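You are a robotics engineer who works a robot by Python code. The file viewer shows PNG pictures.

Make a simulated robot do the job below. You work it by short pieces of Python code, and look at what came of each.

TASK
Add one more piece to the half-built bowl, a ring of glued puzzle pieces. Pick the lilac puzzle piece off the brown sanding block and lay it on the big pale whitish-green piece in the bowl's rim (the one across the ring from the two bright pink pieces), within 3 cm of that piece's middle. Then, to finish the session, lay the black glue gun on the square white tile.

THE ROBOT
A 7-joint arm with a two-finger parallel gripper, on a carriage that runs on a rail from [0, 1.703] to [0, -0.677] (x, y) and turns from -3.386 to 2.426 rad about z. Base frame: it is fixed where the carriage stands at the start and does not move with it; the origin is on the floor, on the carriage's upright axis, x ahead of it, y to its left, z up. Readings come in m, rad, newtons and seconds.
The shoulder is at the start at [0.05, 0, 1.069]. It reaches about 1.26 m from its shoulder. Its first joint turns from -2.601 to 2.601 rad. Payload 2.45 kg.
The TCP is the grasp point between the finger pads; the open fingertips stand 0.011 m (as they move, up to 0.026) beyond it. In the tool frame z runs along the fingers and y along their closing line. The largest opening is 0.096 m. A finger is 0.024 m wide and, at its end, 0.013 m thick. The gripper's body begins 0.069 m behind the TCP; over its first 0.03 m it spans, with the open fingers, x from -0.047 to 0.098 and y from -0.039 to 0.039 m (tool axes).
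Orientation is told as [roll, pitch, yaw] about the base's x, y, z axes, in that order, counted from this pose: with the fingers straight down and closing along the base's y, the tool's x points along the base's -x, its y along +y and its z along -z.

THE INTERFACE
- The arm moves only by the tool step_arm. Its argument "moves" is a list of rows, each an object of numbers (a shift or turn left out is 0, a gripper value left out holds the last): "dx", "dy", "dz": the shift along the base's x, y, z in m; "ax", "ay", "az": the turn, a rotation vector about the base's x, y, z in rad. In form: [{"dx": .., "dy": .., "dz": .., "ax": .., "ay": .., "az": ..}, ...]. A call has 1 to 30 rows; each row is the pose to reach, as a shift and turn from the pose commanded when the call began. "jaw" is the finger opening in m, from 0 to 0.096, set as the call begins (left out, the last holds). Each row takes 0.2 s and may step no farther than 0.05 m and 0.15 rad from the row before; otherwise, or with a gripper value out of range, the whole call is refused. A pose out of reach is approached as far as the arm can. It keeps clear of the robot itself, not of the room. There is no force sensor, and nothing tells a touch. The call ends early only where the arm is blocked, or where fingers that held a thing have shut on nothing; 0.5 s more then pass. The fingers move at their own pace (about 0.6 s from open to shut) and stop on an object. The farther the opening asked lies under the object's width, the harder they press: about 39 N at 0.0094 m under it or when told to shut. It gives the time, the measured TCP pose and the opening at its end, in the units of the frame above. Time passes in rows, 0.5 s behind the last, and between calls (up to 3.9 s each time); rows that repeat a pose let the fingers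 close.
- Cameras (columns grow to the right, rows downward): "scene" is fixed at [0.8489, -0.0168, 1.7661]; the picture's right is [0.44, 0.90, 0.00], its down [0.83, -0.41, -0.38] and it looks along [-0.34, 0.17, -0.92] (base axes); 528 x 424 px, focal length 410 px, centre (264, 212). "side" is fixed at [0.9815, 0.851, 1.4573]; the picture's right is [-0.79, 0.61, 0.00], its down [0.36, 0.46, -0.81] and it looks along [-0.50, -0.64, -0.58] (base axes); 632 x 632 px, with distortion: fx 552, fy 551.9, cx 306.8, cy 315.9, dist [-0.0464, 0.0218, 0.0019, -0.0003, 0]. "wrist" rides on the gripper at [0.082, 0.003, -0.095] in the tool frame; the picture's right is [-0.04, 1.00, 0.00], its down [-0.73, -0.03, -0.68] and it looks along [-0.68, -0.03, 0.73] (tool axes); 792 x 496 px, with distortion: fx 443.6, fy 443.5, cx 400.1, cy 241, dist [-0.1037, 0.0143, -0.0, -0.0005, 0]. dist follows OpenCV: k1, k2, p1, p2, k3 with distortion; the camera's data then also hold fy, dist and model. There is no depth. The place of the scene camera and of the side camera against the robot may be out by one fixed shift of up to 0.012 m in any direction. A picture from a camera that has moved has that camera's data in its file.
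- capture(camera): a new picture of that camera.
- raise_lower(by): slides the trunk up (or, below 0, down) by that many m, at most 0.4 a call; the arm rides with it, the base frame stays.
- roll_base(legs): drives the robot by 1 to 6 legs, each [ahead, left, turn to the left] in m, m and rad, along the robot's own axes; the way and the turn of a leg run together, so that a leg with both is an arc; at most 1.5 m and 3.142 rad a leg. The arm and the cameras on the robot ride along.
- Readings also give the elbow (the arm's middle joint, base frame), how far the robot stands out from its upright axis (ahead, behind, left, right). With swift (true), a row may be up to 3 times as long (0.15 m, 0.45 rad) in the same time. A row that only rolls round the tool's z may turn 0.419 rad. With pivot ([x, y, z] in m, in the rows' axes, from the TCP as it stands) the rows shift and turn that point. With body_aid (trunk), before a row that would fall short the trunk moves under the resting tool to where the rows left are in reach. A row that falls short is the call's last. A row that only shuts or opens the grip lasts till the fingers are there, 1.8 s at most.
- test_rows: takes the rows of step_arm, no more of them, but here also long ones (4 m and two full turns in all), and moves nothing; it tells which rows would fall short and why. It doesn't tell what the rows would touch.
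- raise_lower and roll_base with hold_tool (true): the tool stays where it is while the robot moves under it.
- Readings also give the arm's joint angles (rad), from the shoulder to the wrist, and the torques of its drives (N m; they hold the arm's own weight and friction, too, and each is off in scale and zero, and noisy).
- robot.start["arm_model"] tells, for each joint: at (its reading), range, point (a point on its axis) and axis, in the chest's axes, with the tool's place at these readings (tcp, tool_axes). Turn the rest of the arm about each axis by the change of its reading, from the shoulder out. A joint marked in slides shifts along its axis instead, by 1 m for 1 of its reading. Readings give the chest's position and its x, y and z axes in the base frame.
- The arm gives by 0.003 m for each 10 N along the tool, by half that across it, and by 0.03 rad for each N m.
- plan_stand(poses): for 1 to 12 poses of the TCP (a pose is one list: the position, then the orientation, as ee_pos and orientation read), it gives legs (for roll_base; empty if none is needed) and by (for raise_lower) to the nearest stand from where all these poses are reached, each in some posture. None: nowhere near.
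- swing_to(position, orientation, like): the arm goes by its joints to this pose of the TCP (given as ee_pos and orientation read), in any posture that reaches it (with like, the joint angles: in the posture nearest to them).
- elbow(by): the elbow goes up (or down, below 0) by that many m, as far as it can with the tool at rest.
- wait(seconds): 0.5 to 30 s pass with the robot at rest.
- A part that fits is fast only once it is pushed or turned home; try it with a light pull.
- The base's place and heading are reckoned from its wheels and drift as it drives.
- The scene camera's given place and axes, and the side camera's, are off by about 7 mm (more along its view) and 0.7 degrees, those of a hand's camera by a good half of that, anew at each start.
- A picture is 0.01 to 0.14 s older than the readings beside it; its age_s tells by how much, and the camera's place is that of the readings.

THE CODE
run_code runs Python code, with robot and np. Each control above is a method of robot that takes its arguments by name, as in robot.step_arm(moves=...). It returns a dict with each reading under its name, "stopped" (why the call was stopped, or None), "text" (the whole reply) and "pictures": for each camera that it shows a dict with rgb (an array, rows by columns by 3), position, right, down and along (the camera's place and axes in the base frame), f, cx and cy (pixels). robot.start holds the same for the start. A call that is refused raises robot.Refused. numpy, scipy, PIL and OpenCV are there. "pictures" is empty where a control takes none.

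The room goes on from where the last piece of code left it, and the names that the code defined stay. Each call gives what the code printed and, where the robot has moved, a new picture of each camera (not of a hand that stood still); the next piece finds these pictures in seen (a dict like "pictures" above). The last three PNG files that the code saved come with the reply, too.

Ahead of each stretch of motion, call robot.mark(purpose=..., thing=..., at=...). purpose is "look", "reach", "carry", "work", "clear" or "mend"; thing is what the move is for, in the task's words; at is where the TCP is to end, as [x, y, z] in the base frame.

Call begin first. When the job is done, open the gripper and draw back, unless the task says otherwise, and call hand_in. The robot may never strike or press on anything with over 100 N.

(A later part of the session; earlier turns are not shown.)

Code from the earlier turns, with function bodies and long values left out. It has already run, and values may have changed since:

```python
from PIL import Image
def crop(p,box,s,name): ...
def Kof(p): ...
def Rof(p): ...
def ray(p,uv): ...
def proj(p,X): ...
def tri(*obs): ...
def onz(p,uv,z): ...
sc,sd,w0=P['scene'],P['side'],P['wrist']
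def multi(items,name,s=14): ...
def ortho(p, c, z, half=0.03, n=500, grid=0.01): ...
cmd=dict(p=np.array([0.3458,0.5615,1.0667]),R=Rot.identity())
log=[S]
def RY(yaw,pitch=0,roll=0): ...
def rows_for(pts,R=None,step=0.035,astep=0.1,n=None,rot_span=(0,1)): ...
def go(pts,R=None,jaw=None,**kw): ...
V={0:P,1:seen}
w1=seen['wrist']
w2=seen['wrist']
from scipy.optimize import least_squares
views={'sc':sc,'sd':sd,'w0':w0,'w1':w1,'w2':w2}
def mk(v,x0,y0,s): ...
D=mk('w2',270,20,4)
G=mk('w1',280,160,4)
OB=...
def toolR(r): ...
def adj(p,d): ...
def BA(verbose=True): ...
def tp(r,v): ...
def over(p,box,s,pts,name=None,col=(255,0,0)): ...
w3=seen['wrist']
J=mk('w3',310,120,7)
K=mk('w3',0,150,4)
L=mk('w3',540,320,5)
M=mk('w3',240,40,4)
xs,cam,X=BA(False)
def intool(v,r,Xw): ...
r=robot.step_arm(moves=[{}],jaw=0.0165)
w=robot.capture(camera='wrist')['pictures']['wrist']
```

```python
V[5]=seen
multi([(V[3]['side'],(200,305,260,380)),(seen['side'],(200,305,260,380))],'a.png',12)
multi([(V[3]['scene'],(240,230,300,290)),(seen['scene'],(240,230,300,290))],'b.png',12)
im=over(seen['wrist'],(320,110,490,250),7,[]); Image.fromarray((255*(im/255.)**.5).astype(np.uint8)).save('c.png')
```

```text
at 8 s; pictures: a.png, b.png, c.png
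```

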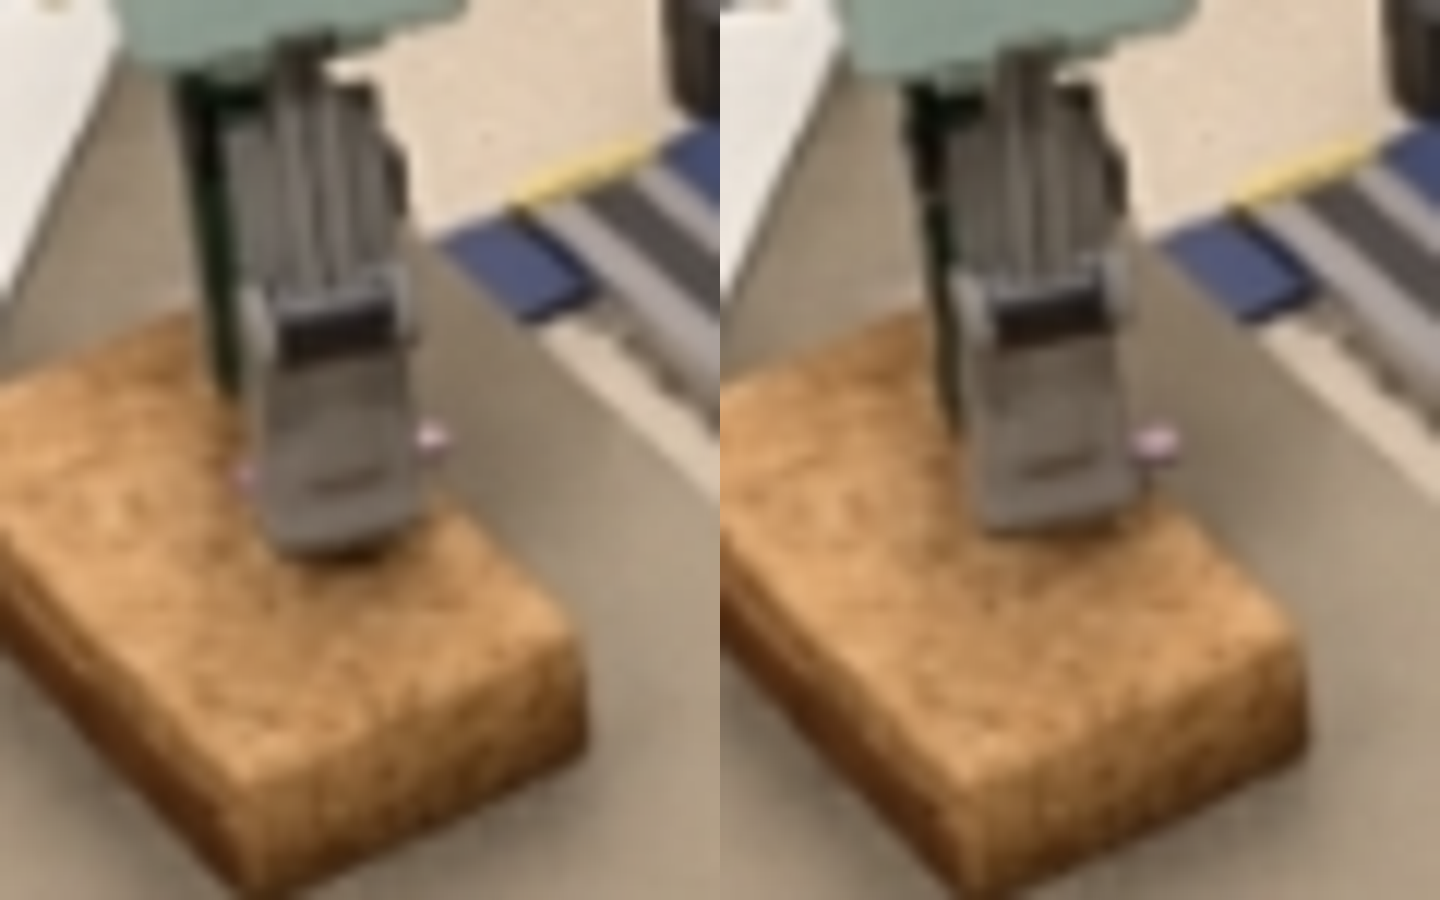

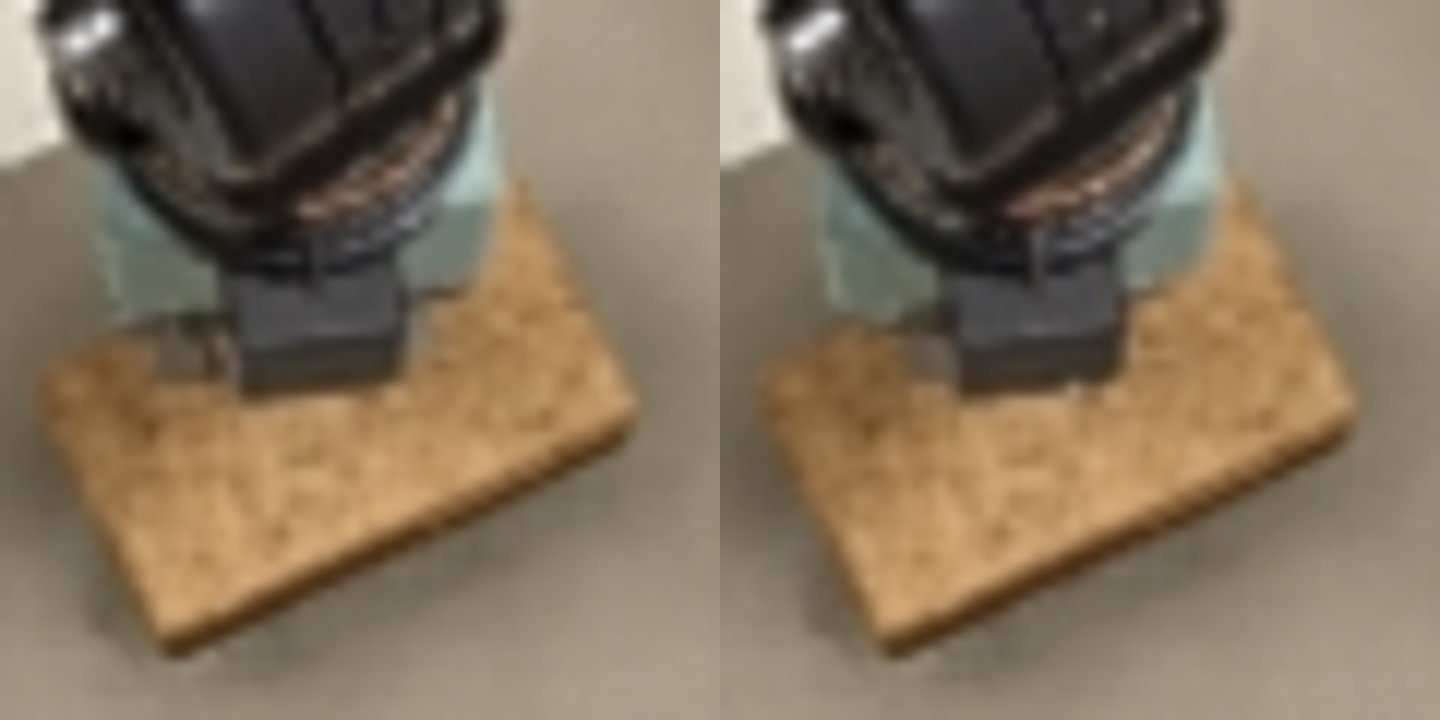

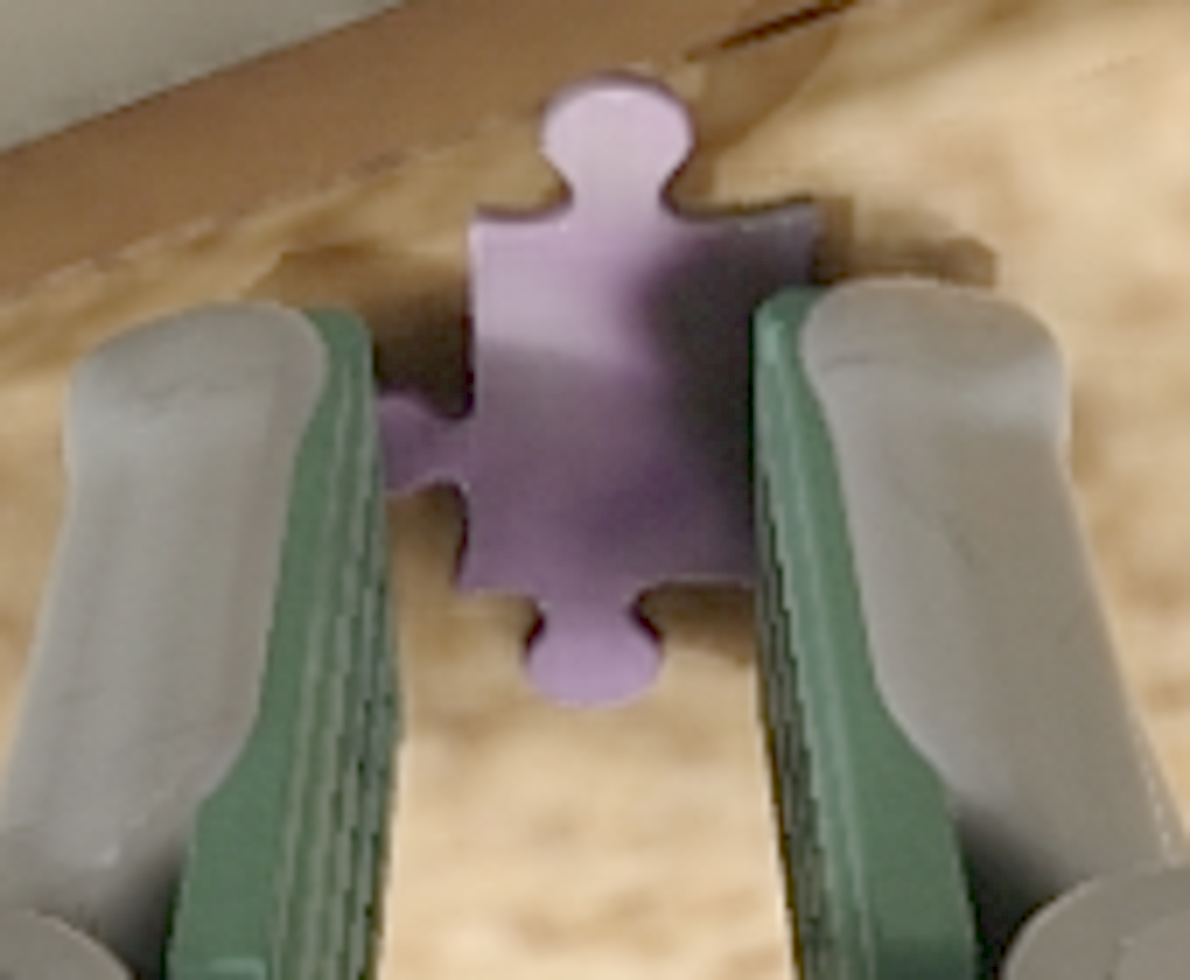

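```python
robot.mark(purpose='carry',thing='lilac puzzle piece',at=[0.652,0.385,0.806])
r=go([cmd['p']+[0,0,0.035]],n=4)
w=robot.capture(camera='wrist')['pictures']['wrist']; crop(w,(310,110,490,260),7,'a.png')
```

```text
6 cmd [0.603  0.1097 0.8472]
t: 9.2
ee_pos: [0.6035, 0.1094, 0.8461]
orientation: [0.001, -0.003, -0.324]
width: 0.0167
joint angles: [-0.197, 1.56, 0.061, 0.042, 0.0, -1.557, 0.522]
joint torques: [1.72, 20.46, -2.18, 0.75, -0.17, -0.21, 0.11]
elbow: [0.505, 0.0911, 1.0629]
joints allow a turn about the tool's z of: [2.443, -3.491]
trunk travel left (down, up): [-0.574, 0.136]
robot x, y, heading: [-0.0022, 0.0018, -0.001]
stands out: [0.652, 0.267, 1.913, 0.887]
chest position: [-0.0004, 0.0001, 1.0691]
chest axes: [[1.0, 0.0, 0.0], [0.0, 1.0, 0.0], [0.0, 0.0, 1.0]]
at 9 s; pictures: scene, wrist, side, a.png
```

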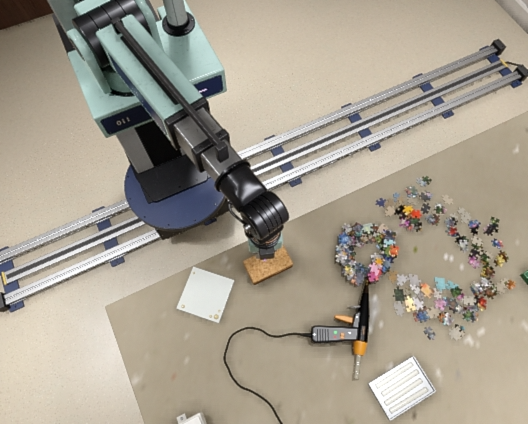

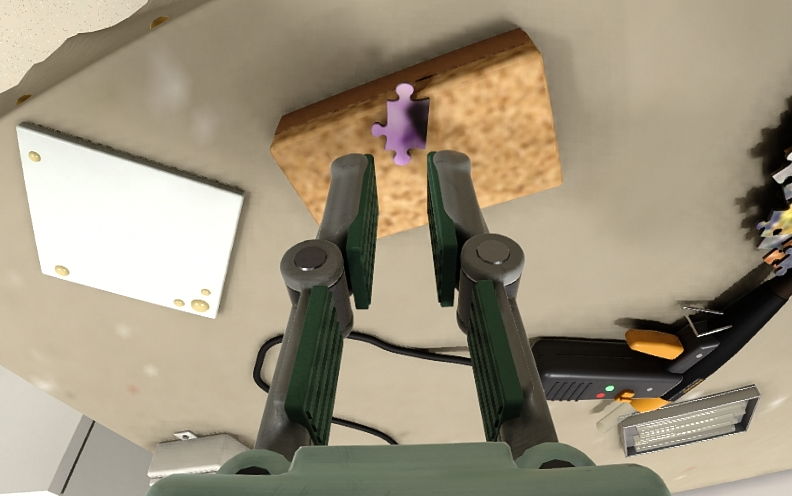

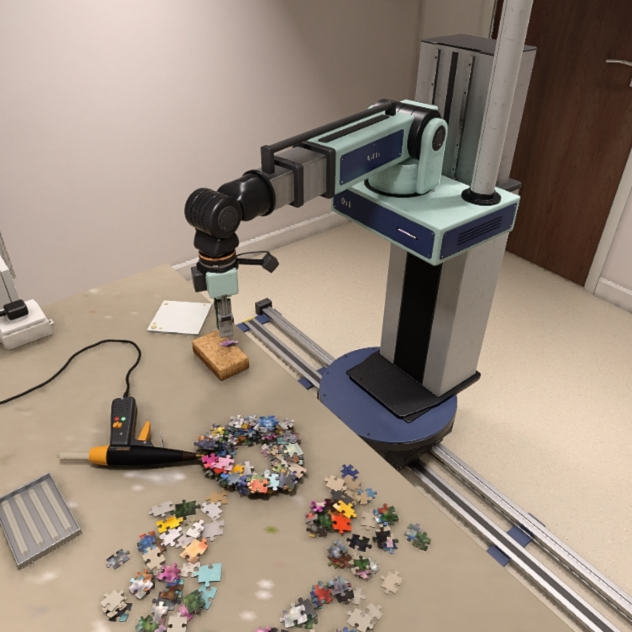

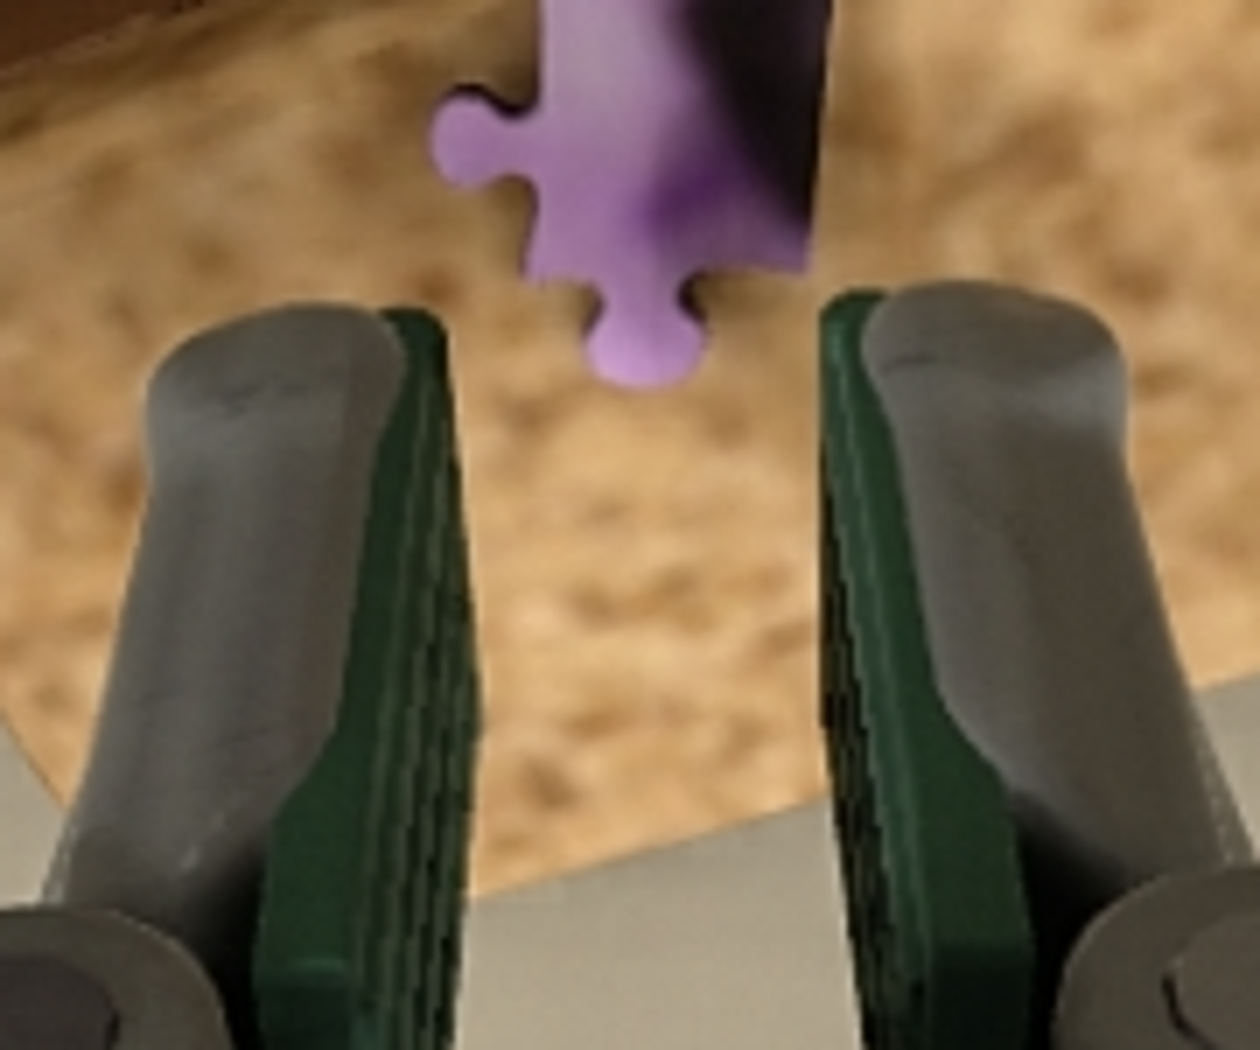

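```python
V[6]=seen; w6=seen['wrist']; w5=V[5]['wrist']
def gam(im,g=.55): return (255*(im/255.)**g).astype(np.uint8)
Image.fromarray(gam(np.hstack([over(w0,(180,170,270,270),9,[]),over(w0,(540,160,630,260),9,[])]))).save('a.png')
Image.fromarray(gam(np.hstack([over(w0,(95,270,235,370),6,[]),over(w0,(580,255,720,355),6,[])]))).save('b.png')
Image.fromarray(gam(over(w6,(275,140,530,320),6,[]))).save('c.png')
```

```text
at 9 s; pictures: a.png, b.png, c.png
```

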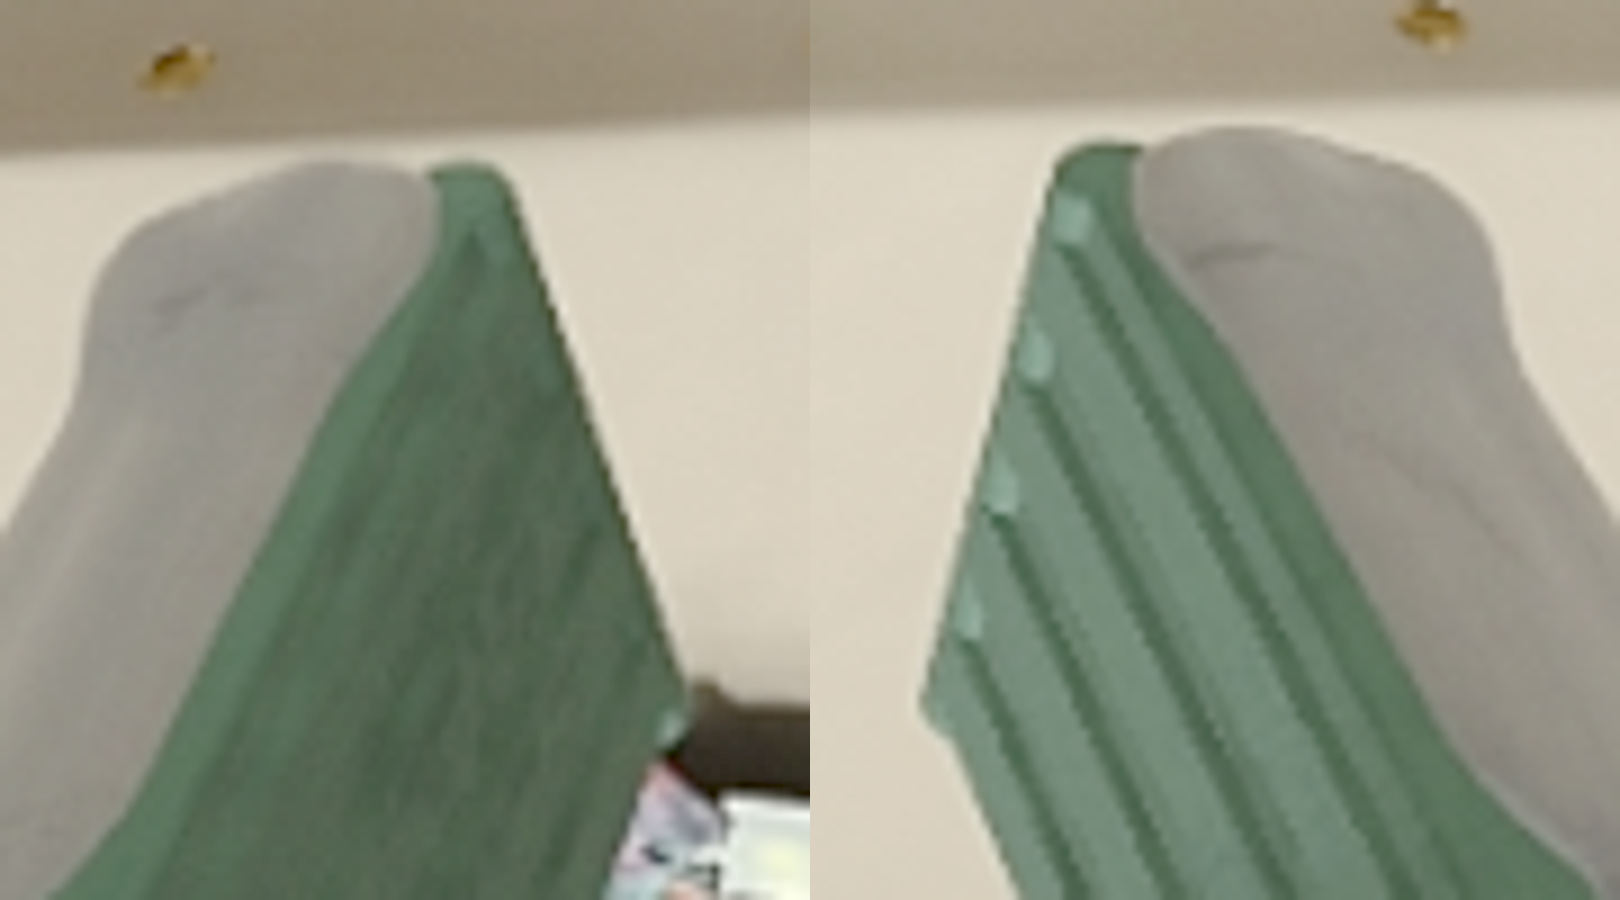

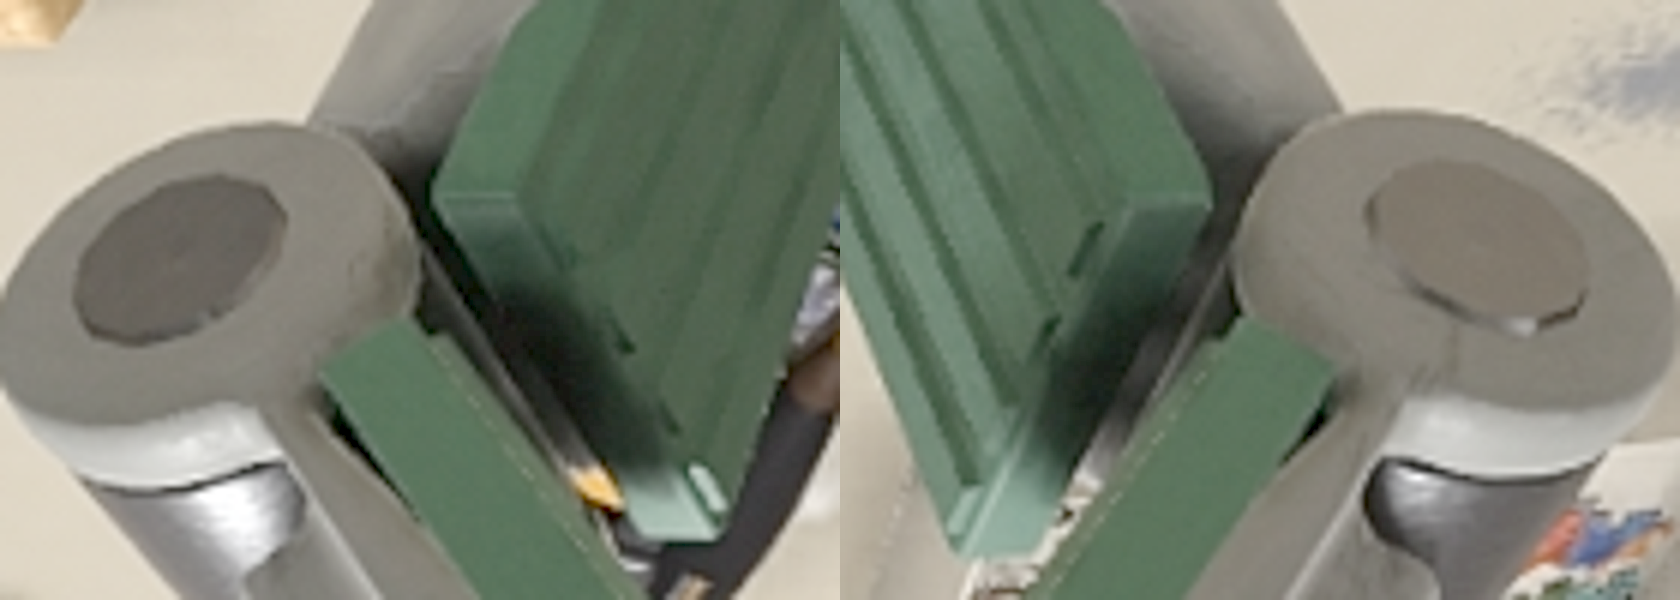

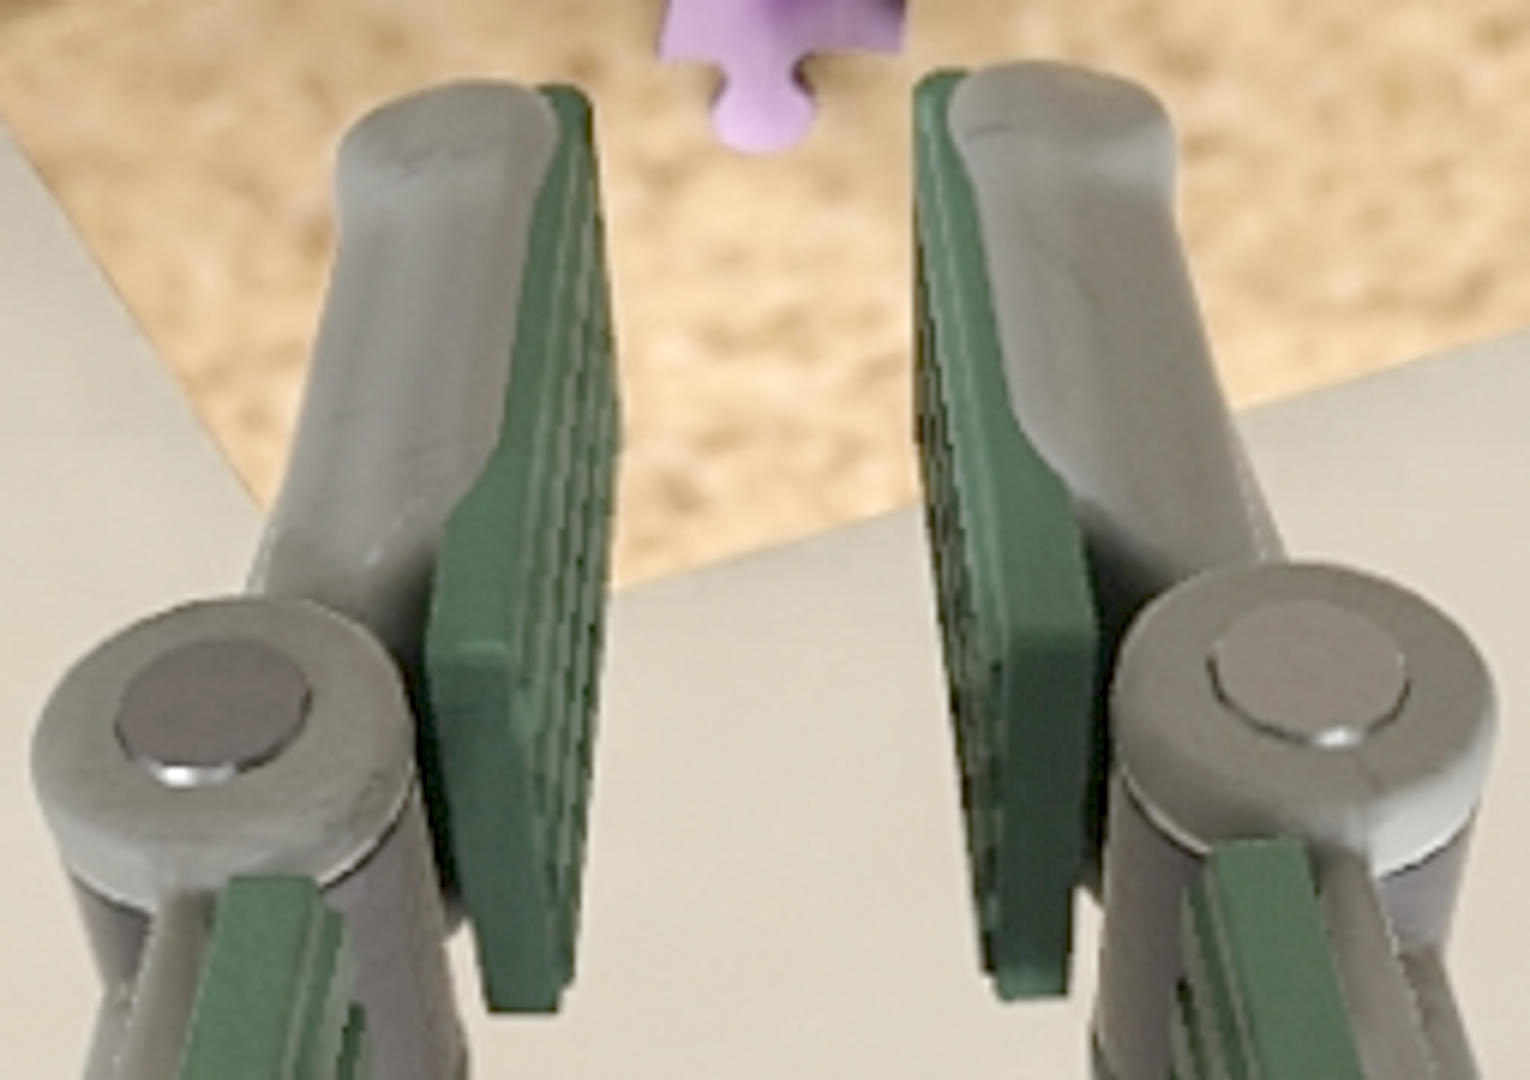

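```python
aL=lambda x,y:(180+x/9-.5,170+y/9-.5); aR=lambda x,y:(540+(x-810)/9-.5,160+y/9-.5)
bL=lambda x,y:(95+x/6-.5,270+y/6-.5); bR=lambda x,y:(580+(x-840)/6-.5,255+y/6-.5)
cc=lambda x,y:(275+x/6-.5,140+y/6-.5)
FF=dict(cap=(bL(180,257),bR(1478,240),cc(213,703),cc(1310,665)),
 base_near_out=(bL(436,198),bR(1212,198),cc(428,650),cc(1098,630)),
 base_near_in=(bL(520,197),bR(1125,202),cc(510,652),cc(1005,635)),
 base_far_in=(bL(718,541),bR(958,556),cc(558,1011),cc(1000,998)),
 base_far_out=(bL(640,540),bR(1035,555),cc(489,1011),cc(1067,995)),
 tip_far=(aL(688,697),aR(922,697),cc(623,420),cc(914,410)),
 tip_near=(aL(508,162),aR(1062,145),cc(588,86),cc(914,74)),
 notch=(aL(432,172),aR(1142,150),cc(540,90),cc(968,72)),
 gray=(aL(335,160),aR(1245,126),cc(478,80),cc(1035,61)))
r=log[3]; Rt=toolR(r)
ct=dict(w3); ct['position']=Rt.T@(w3['position']-r['ee_pos']); ct['right'],ct['down'],ct['along']=Rof(w3)@Rt
print(ct['position'],Rof(ct))
def fres(x):
    c=adj(ct,x[:6]);o=[x[:6]/np.r_[.003,.0001,.0001,.002,.005,.005]]
    for i,(k,uv) in enumerate(FF.items()):
        a,b,z=x[7+3*i:10+3*i]
        Q=[(a,-b-.0959/2,z-x[6]),(a,b+.0959/2,z-x[6]),(a,-b-.0167/2,z),(a,b+.0167/2,z)]
        o.append(((proj(c,Q)-np.array(uv))/.5).ravel())
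    return np.concatenate(o)
s=least_squares(fres,np.r_[np.zeros(6),.015,np.zeros(3*len(FF))],x_scale=.001)
print(np.sqrt(np.mean(s.fun**2)),s.x[:7].round(4))
for i,k in enumerate(FF):print(k,s.x[7+3*i:10+3*i].round(4),s.fun[6+8*i:14+8*i].round(1))
cf=adj(ct,s.x[:6])
for k in('kn1','kn2','kn3','pc1'):
    c=cam['w3'];print(k,(cf['position']+Rof(cf).T@(Rof(c)@(X[k]-c['position']))).round(4))
```

```text
[ 0.08166115  0.00475222 -0.09570456] [[-4.06297018e-02  9.99126514e-01 -4.43258364e-04]
 [-7.32505451e-01 -3.01156309e-02 -6.80026252e-01]
 [-6.79511179e-01 -2.72042475e-02  7.33142542e-01]]
0.8252004316915232 [-0.0025  0.      0.     -0.0005 -0.0041 -0.004   0.0158]
cap [ 0.0091  0.0132 -0.0215] [ 0.1 -0.1  0.   0.6 -0.1 -0.5  0.1 -0.1]
base_near_out [ 0.0075  0.0052 -0.0175] [-0.1 -0.5  0.1 -0.5 -0.6  1.  -0.9  0.1]
base_near_in [ 0.0078  0.0017 -0.0178] [-0.2  0.1 -0.2  0.3  0.9 -0.2  0.9 -0.2]
base_far_in [-0.0156  0.0019 -0.0177] [ 0.2 -1.4  0.3  1.4  0.3  0.1  0.2 -0.1]
base_far_out [-0.0148  0.005  -0.0183] [ 0.6 -0.7  0.8  0.6  0.6  0.3  0.4 -0.3]
tip_far [-0.0143 -0.0001  0.0238] [-0.2 -2.   1.  -2.3  0.8  2.3 -0.4  2.3]
tip_near [0.0082 0.0002 0.0246] [-0.1  1.5 -0.6  0.8  0.4 -1.2  0.9 -1.4]
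notch [0.008  0.0029 0.0247] [-0.3  1.  -0.6  0.2 -0.4 -0.9 -0.  -0.4]
gray [0.0084 0.0063 0.0252] [-0.7  0.7 -1.2  0.8 -1.4 -0.4 -0.8 -1.2]
kn1 [0.0145 0.0012 0.0269]
kn2 [-0.002  -0.0081  0.0268]
kn3 [-0.0144  0.0015  0.0268]
pc1 [-0.0093  0.0104  0.0269]
at 9 s; pictures: none, as the robot has not moved
```

```python
sh=onz(cam['w1'],G(1003,73)[1],0.757); print('light',(X['g1']-sh)/(X['g1']-sh)[2])
c6=adj(w6,xs[12:18]); c5=adj(w5,xs[12:18])
Image.fromarray(gam(np.hstack([ortho(c,(.6,.11),.786,.035,760) for c in(cam['w3'],c5)]),.7)).save('a.png')
Image.fromarray(np.hstack([ortho(c,(.6,.11),.7879,.025,600) for c in(cam['w2'],c5,c6)])).save('b.png')
Image.fromarray(np.hstack([ortho(c,(.6,.11),.787,.025,600) for c in(cam['sc'],cam['sd'],adj(V[6]['side'],xs[6:12]))])).save('c.png')
```

```text
light [0.2126276  0.09320907 1.        ]
at 9 s; pictures: a.png, b.png, c.png
```

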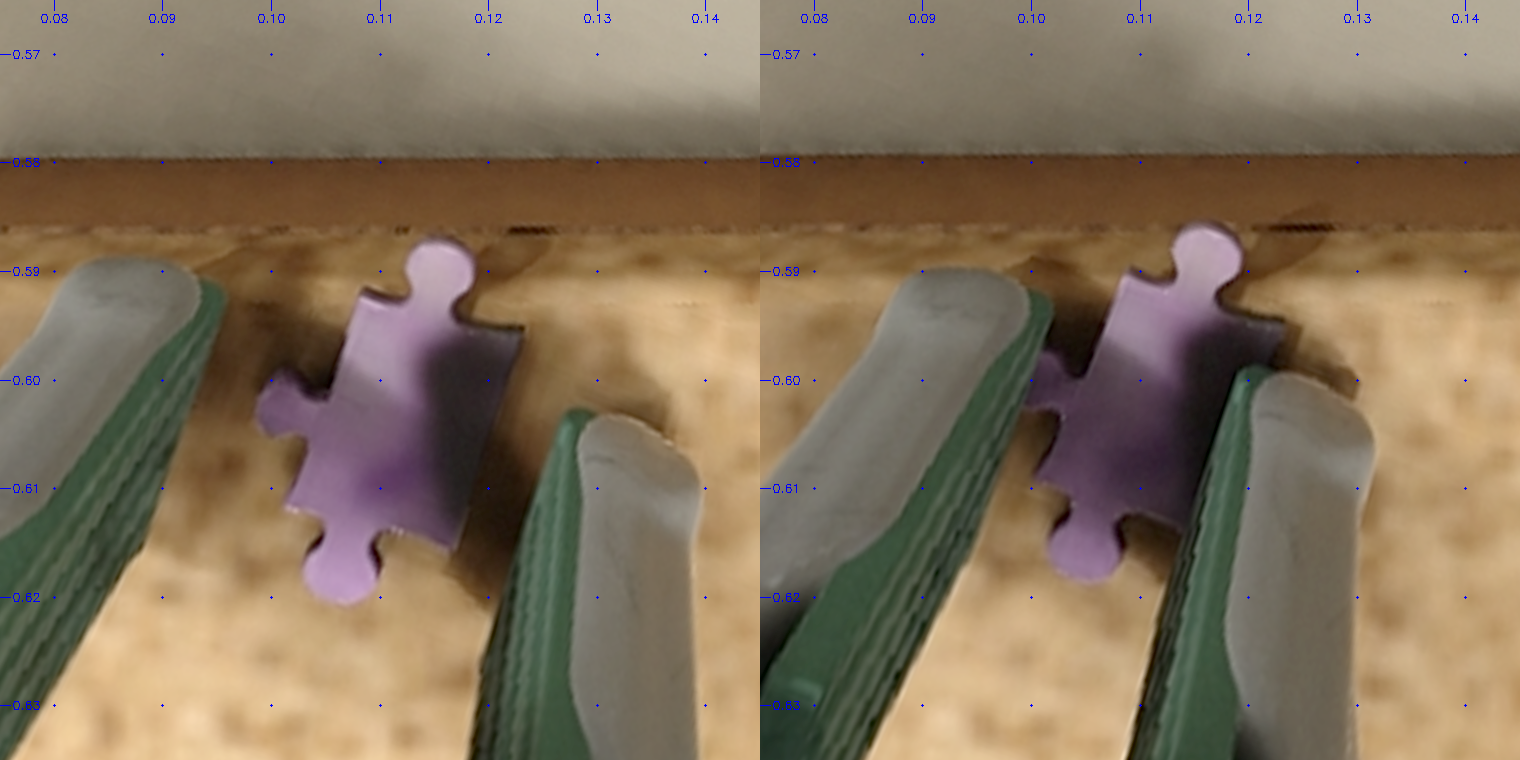

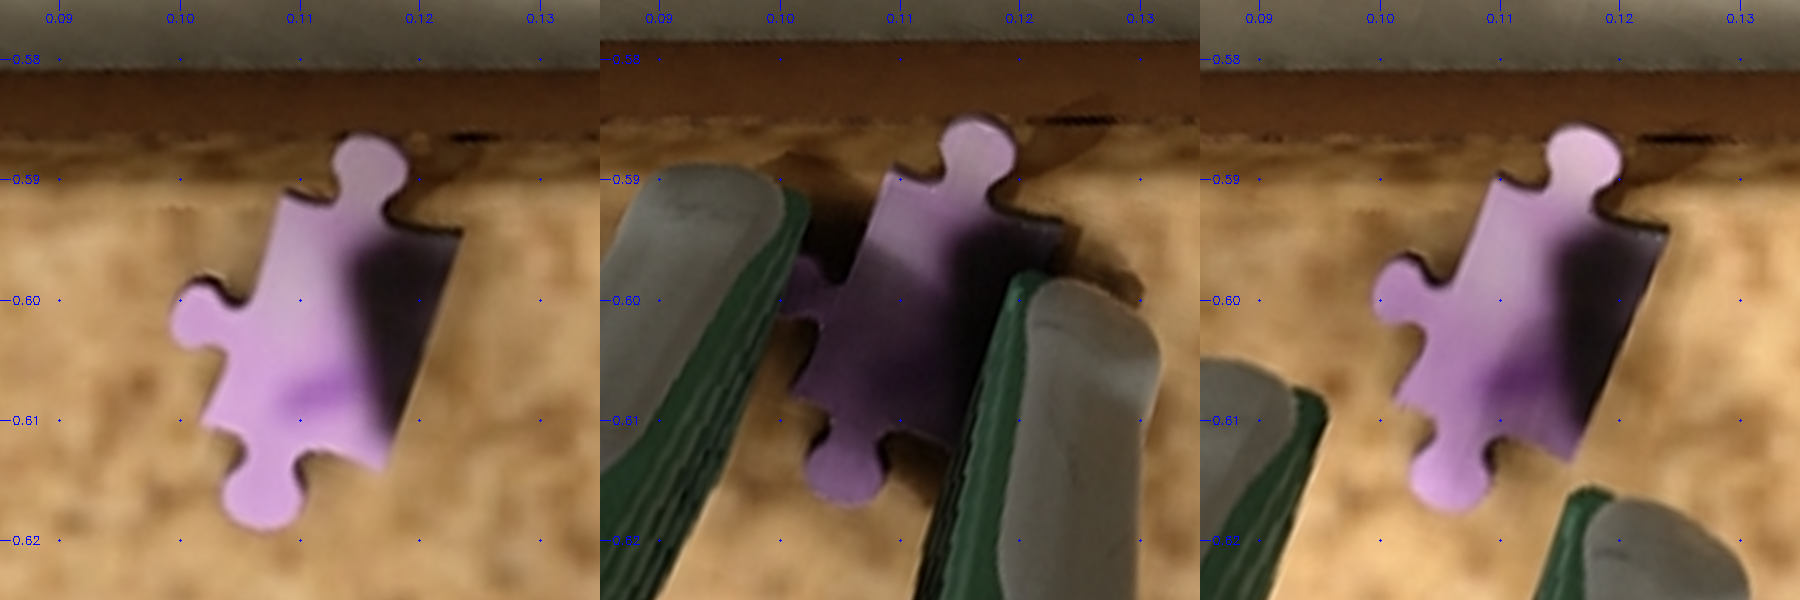

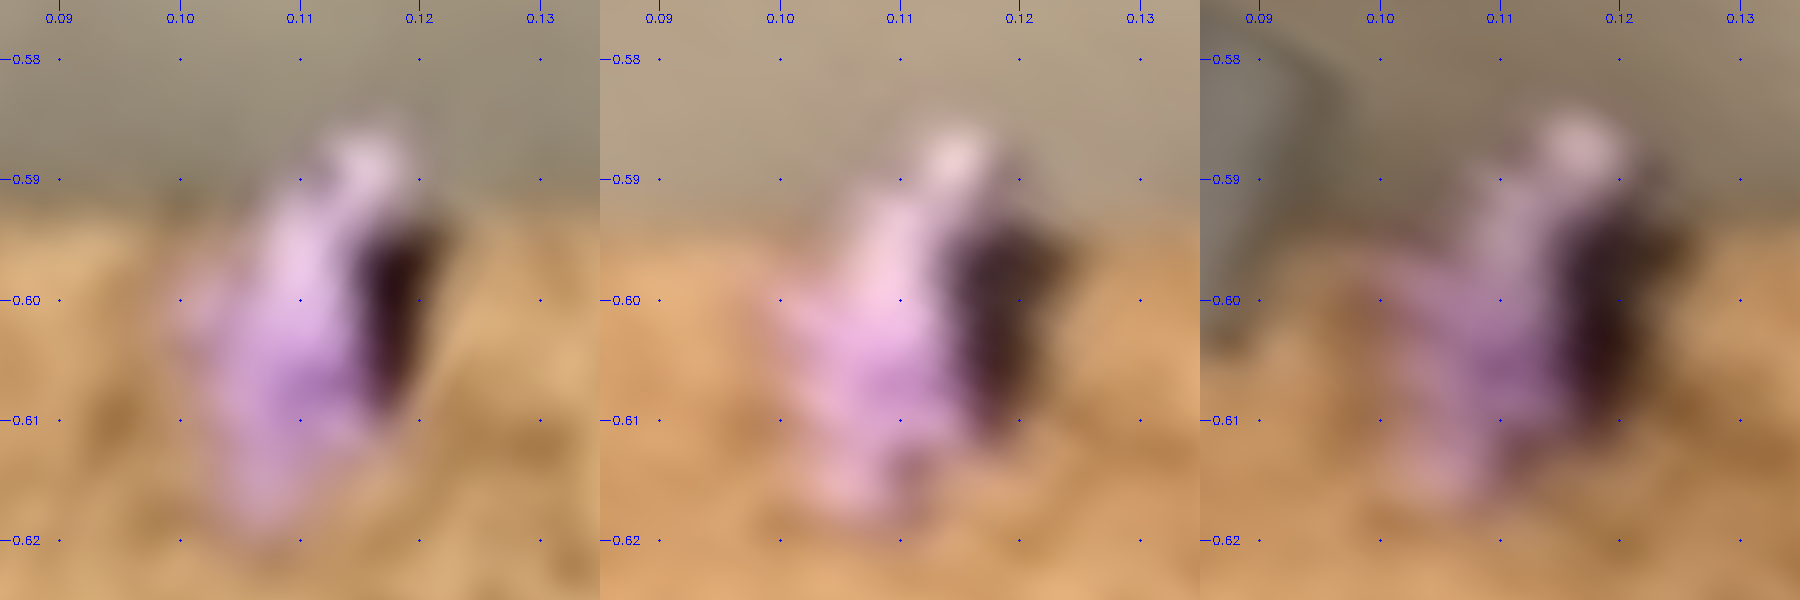

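```python
cts=[]
for i,v in((0,w0),(1,w1),(2,w2),(3,w3),(5,w5),(6,w6)):
    Rt=toolR(log[i]); cts.append((Rt.T@(v['position']-log[i]['ee_pos']),Rof(v)@Rt)); print(i,cts[-1][0].round(4),cts[-1][1][2].round(4))
crop(w6,(0,110,260,330),4,'a.png');crop(w6,(520,280,792,470),5,'b.png');crop(w6,(260,20,570,190),5,'c.png')
```

```text
0 [ 0.0812  0.0034 -0.093 ] [-0.6771 -0.0262  0.7354]
1 [ 0.0826  0.0039 -0.0959] [-0.6785 -0.0252  0.7343]
2 [ 0.0812  0.0036 -0.0944] [-0.6778 -0.0259  0.7347]
3 [ 0.0817  0.0048 -0.0957] [-0.6795 -0.0272  0.7331]
5 [ 0.0825  0.0027 -0.0959] [-0.6775 -0.027   0.735 ]
6 [ 0.0824  0.0043 -0.0953] [-0.679  -0.0289  0.7335]
at 9 s; pictures: a.png, b.png, c.png
```

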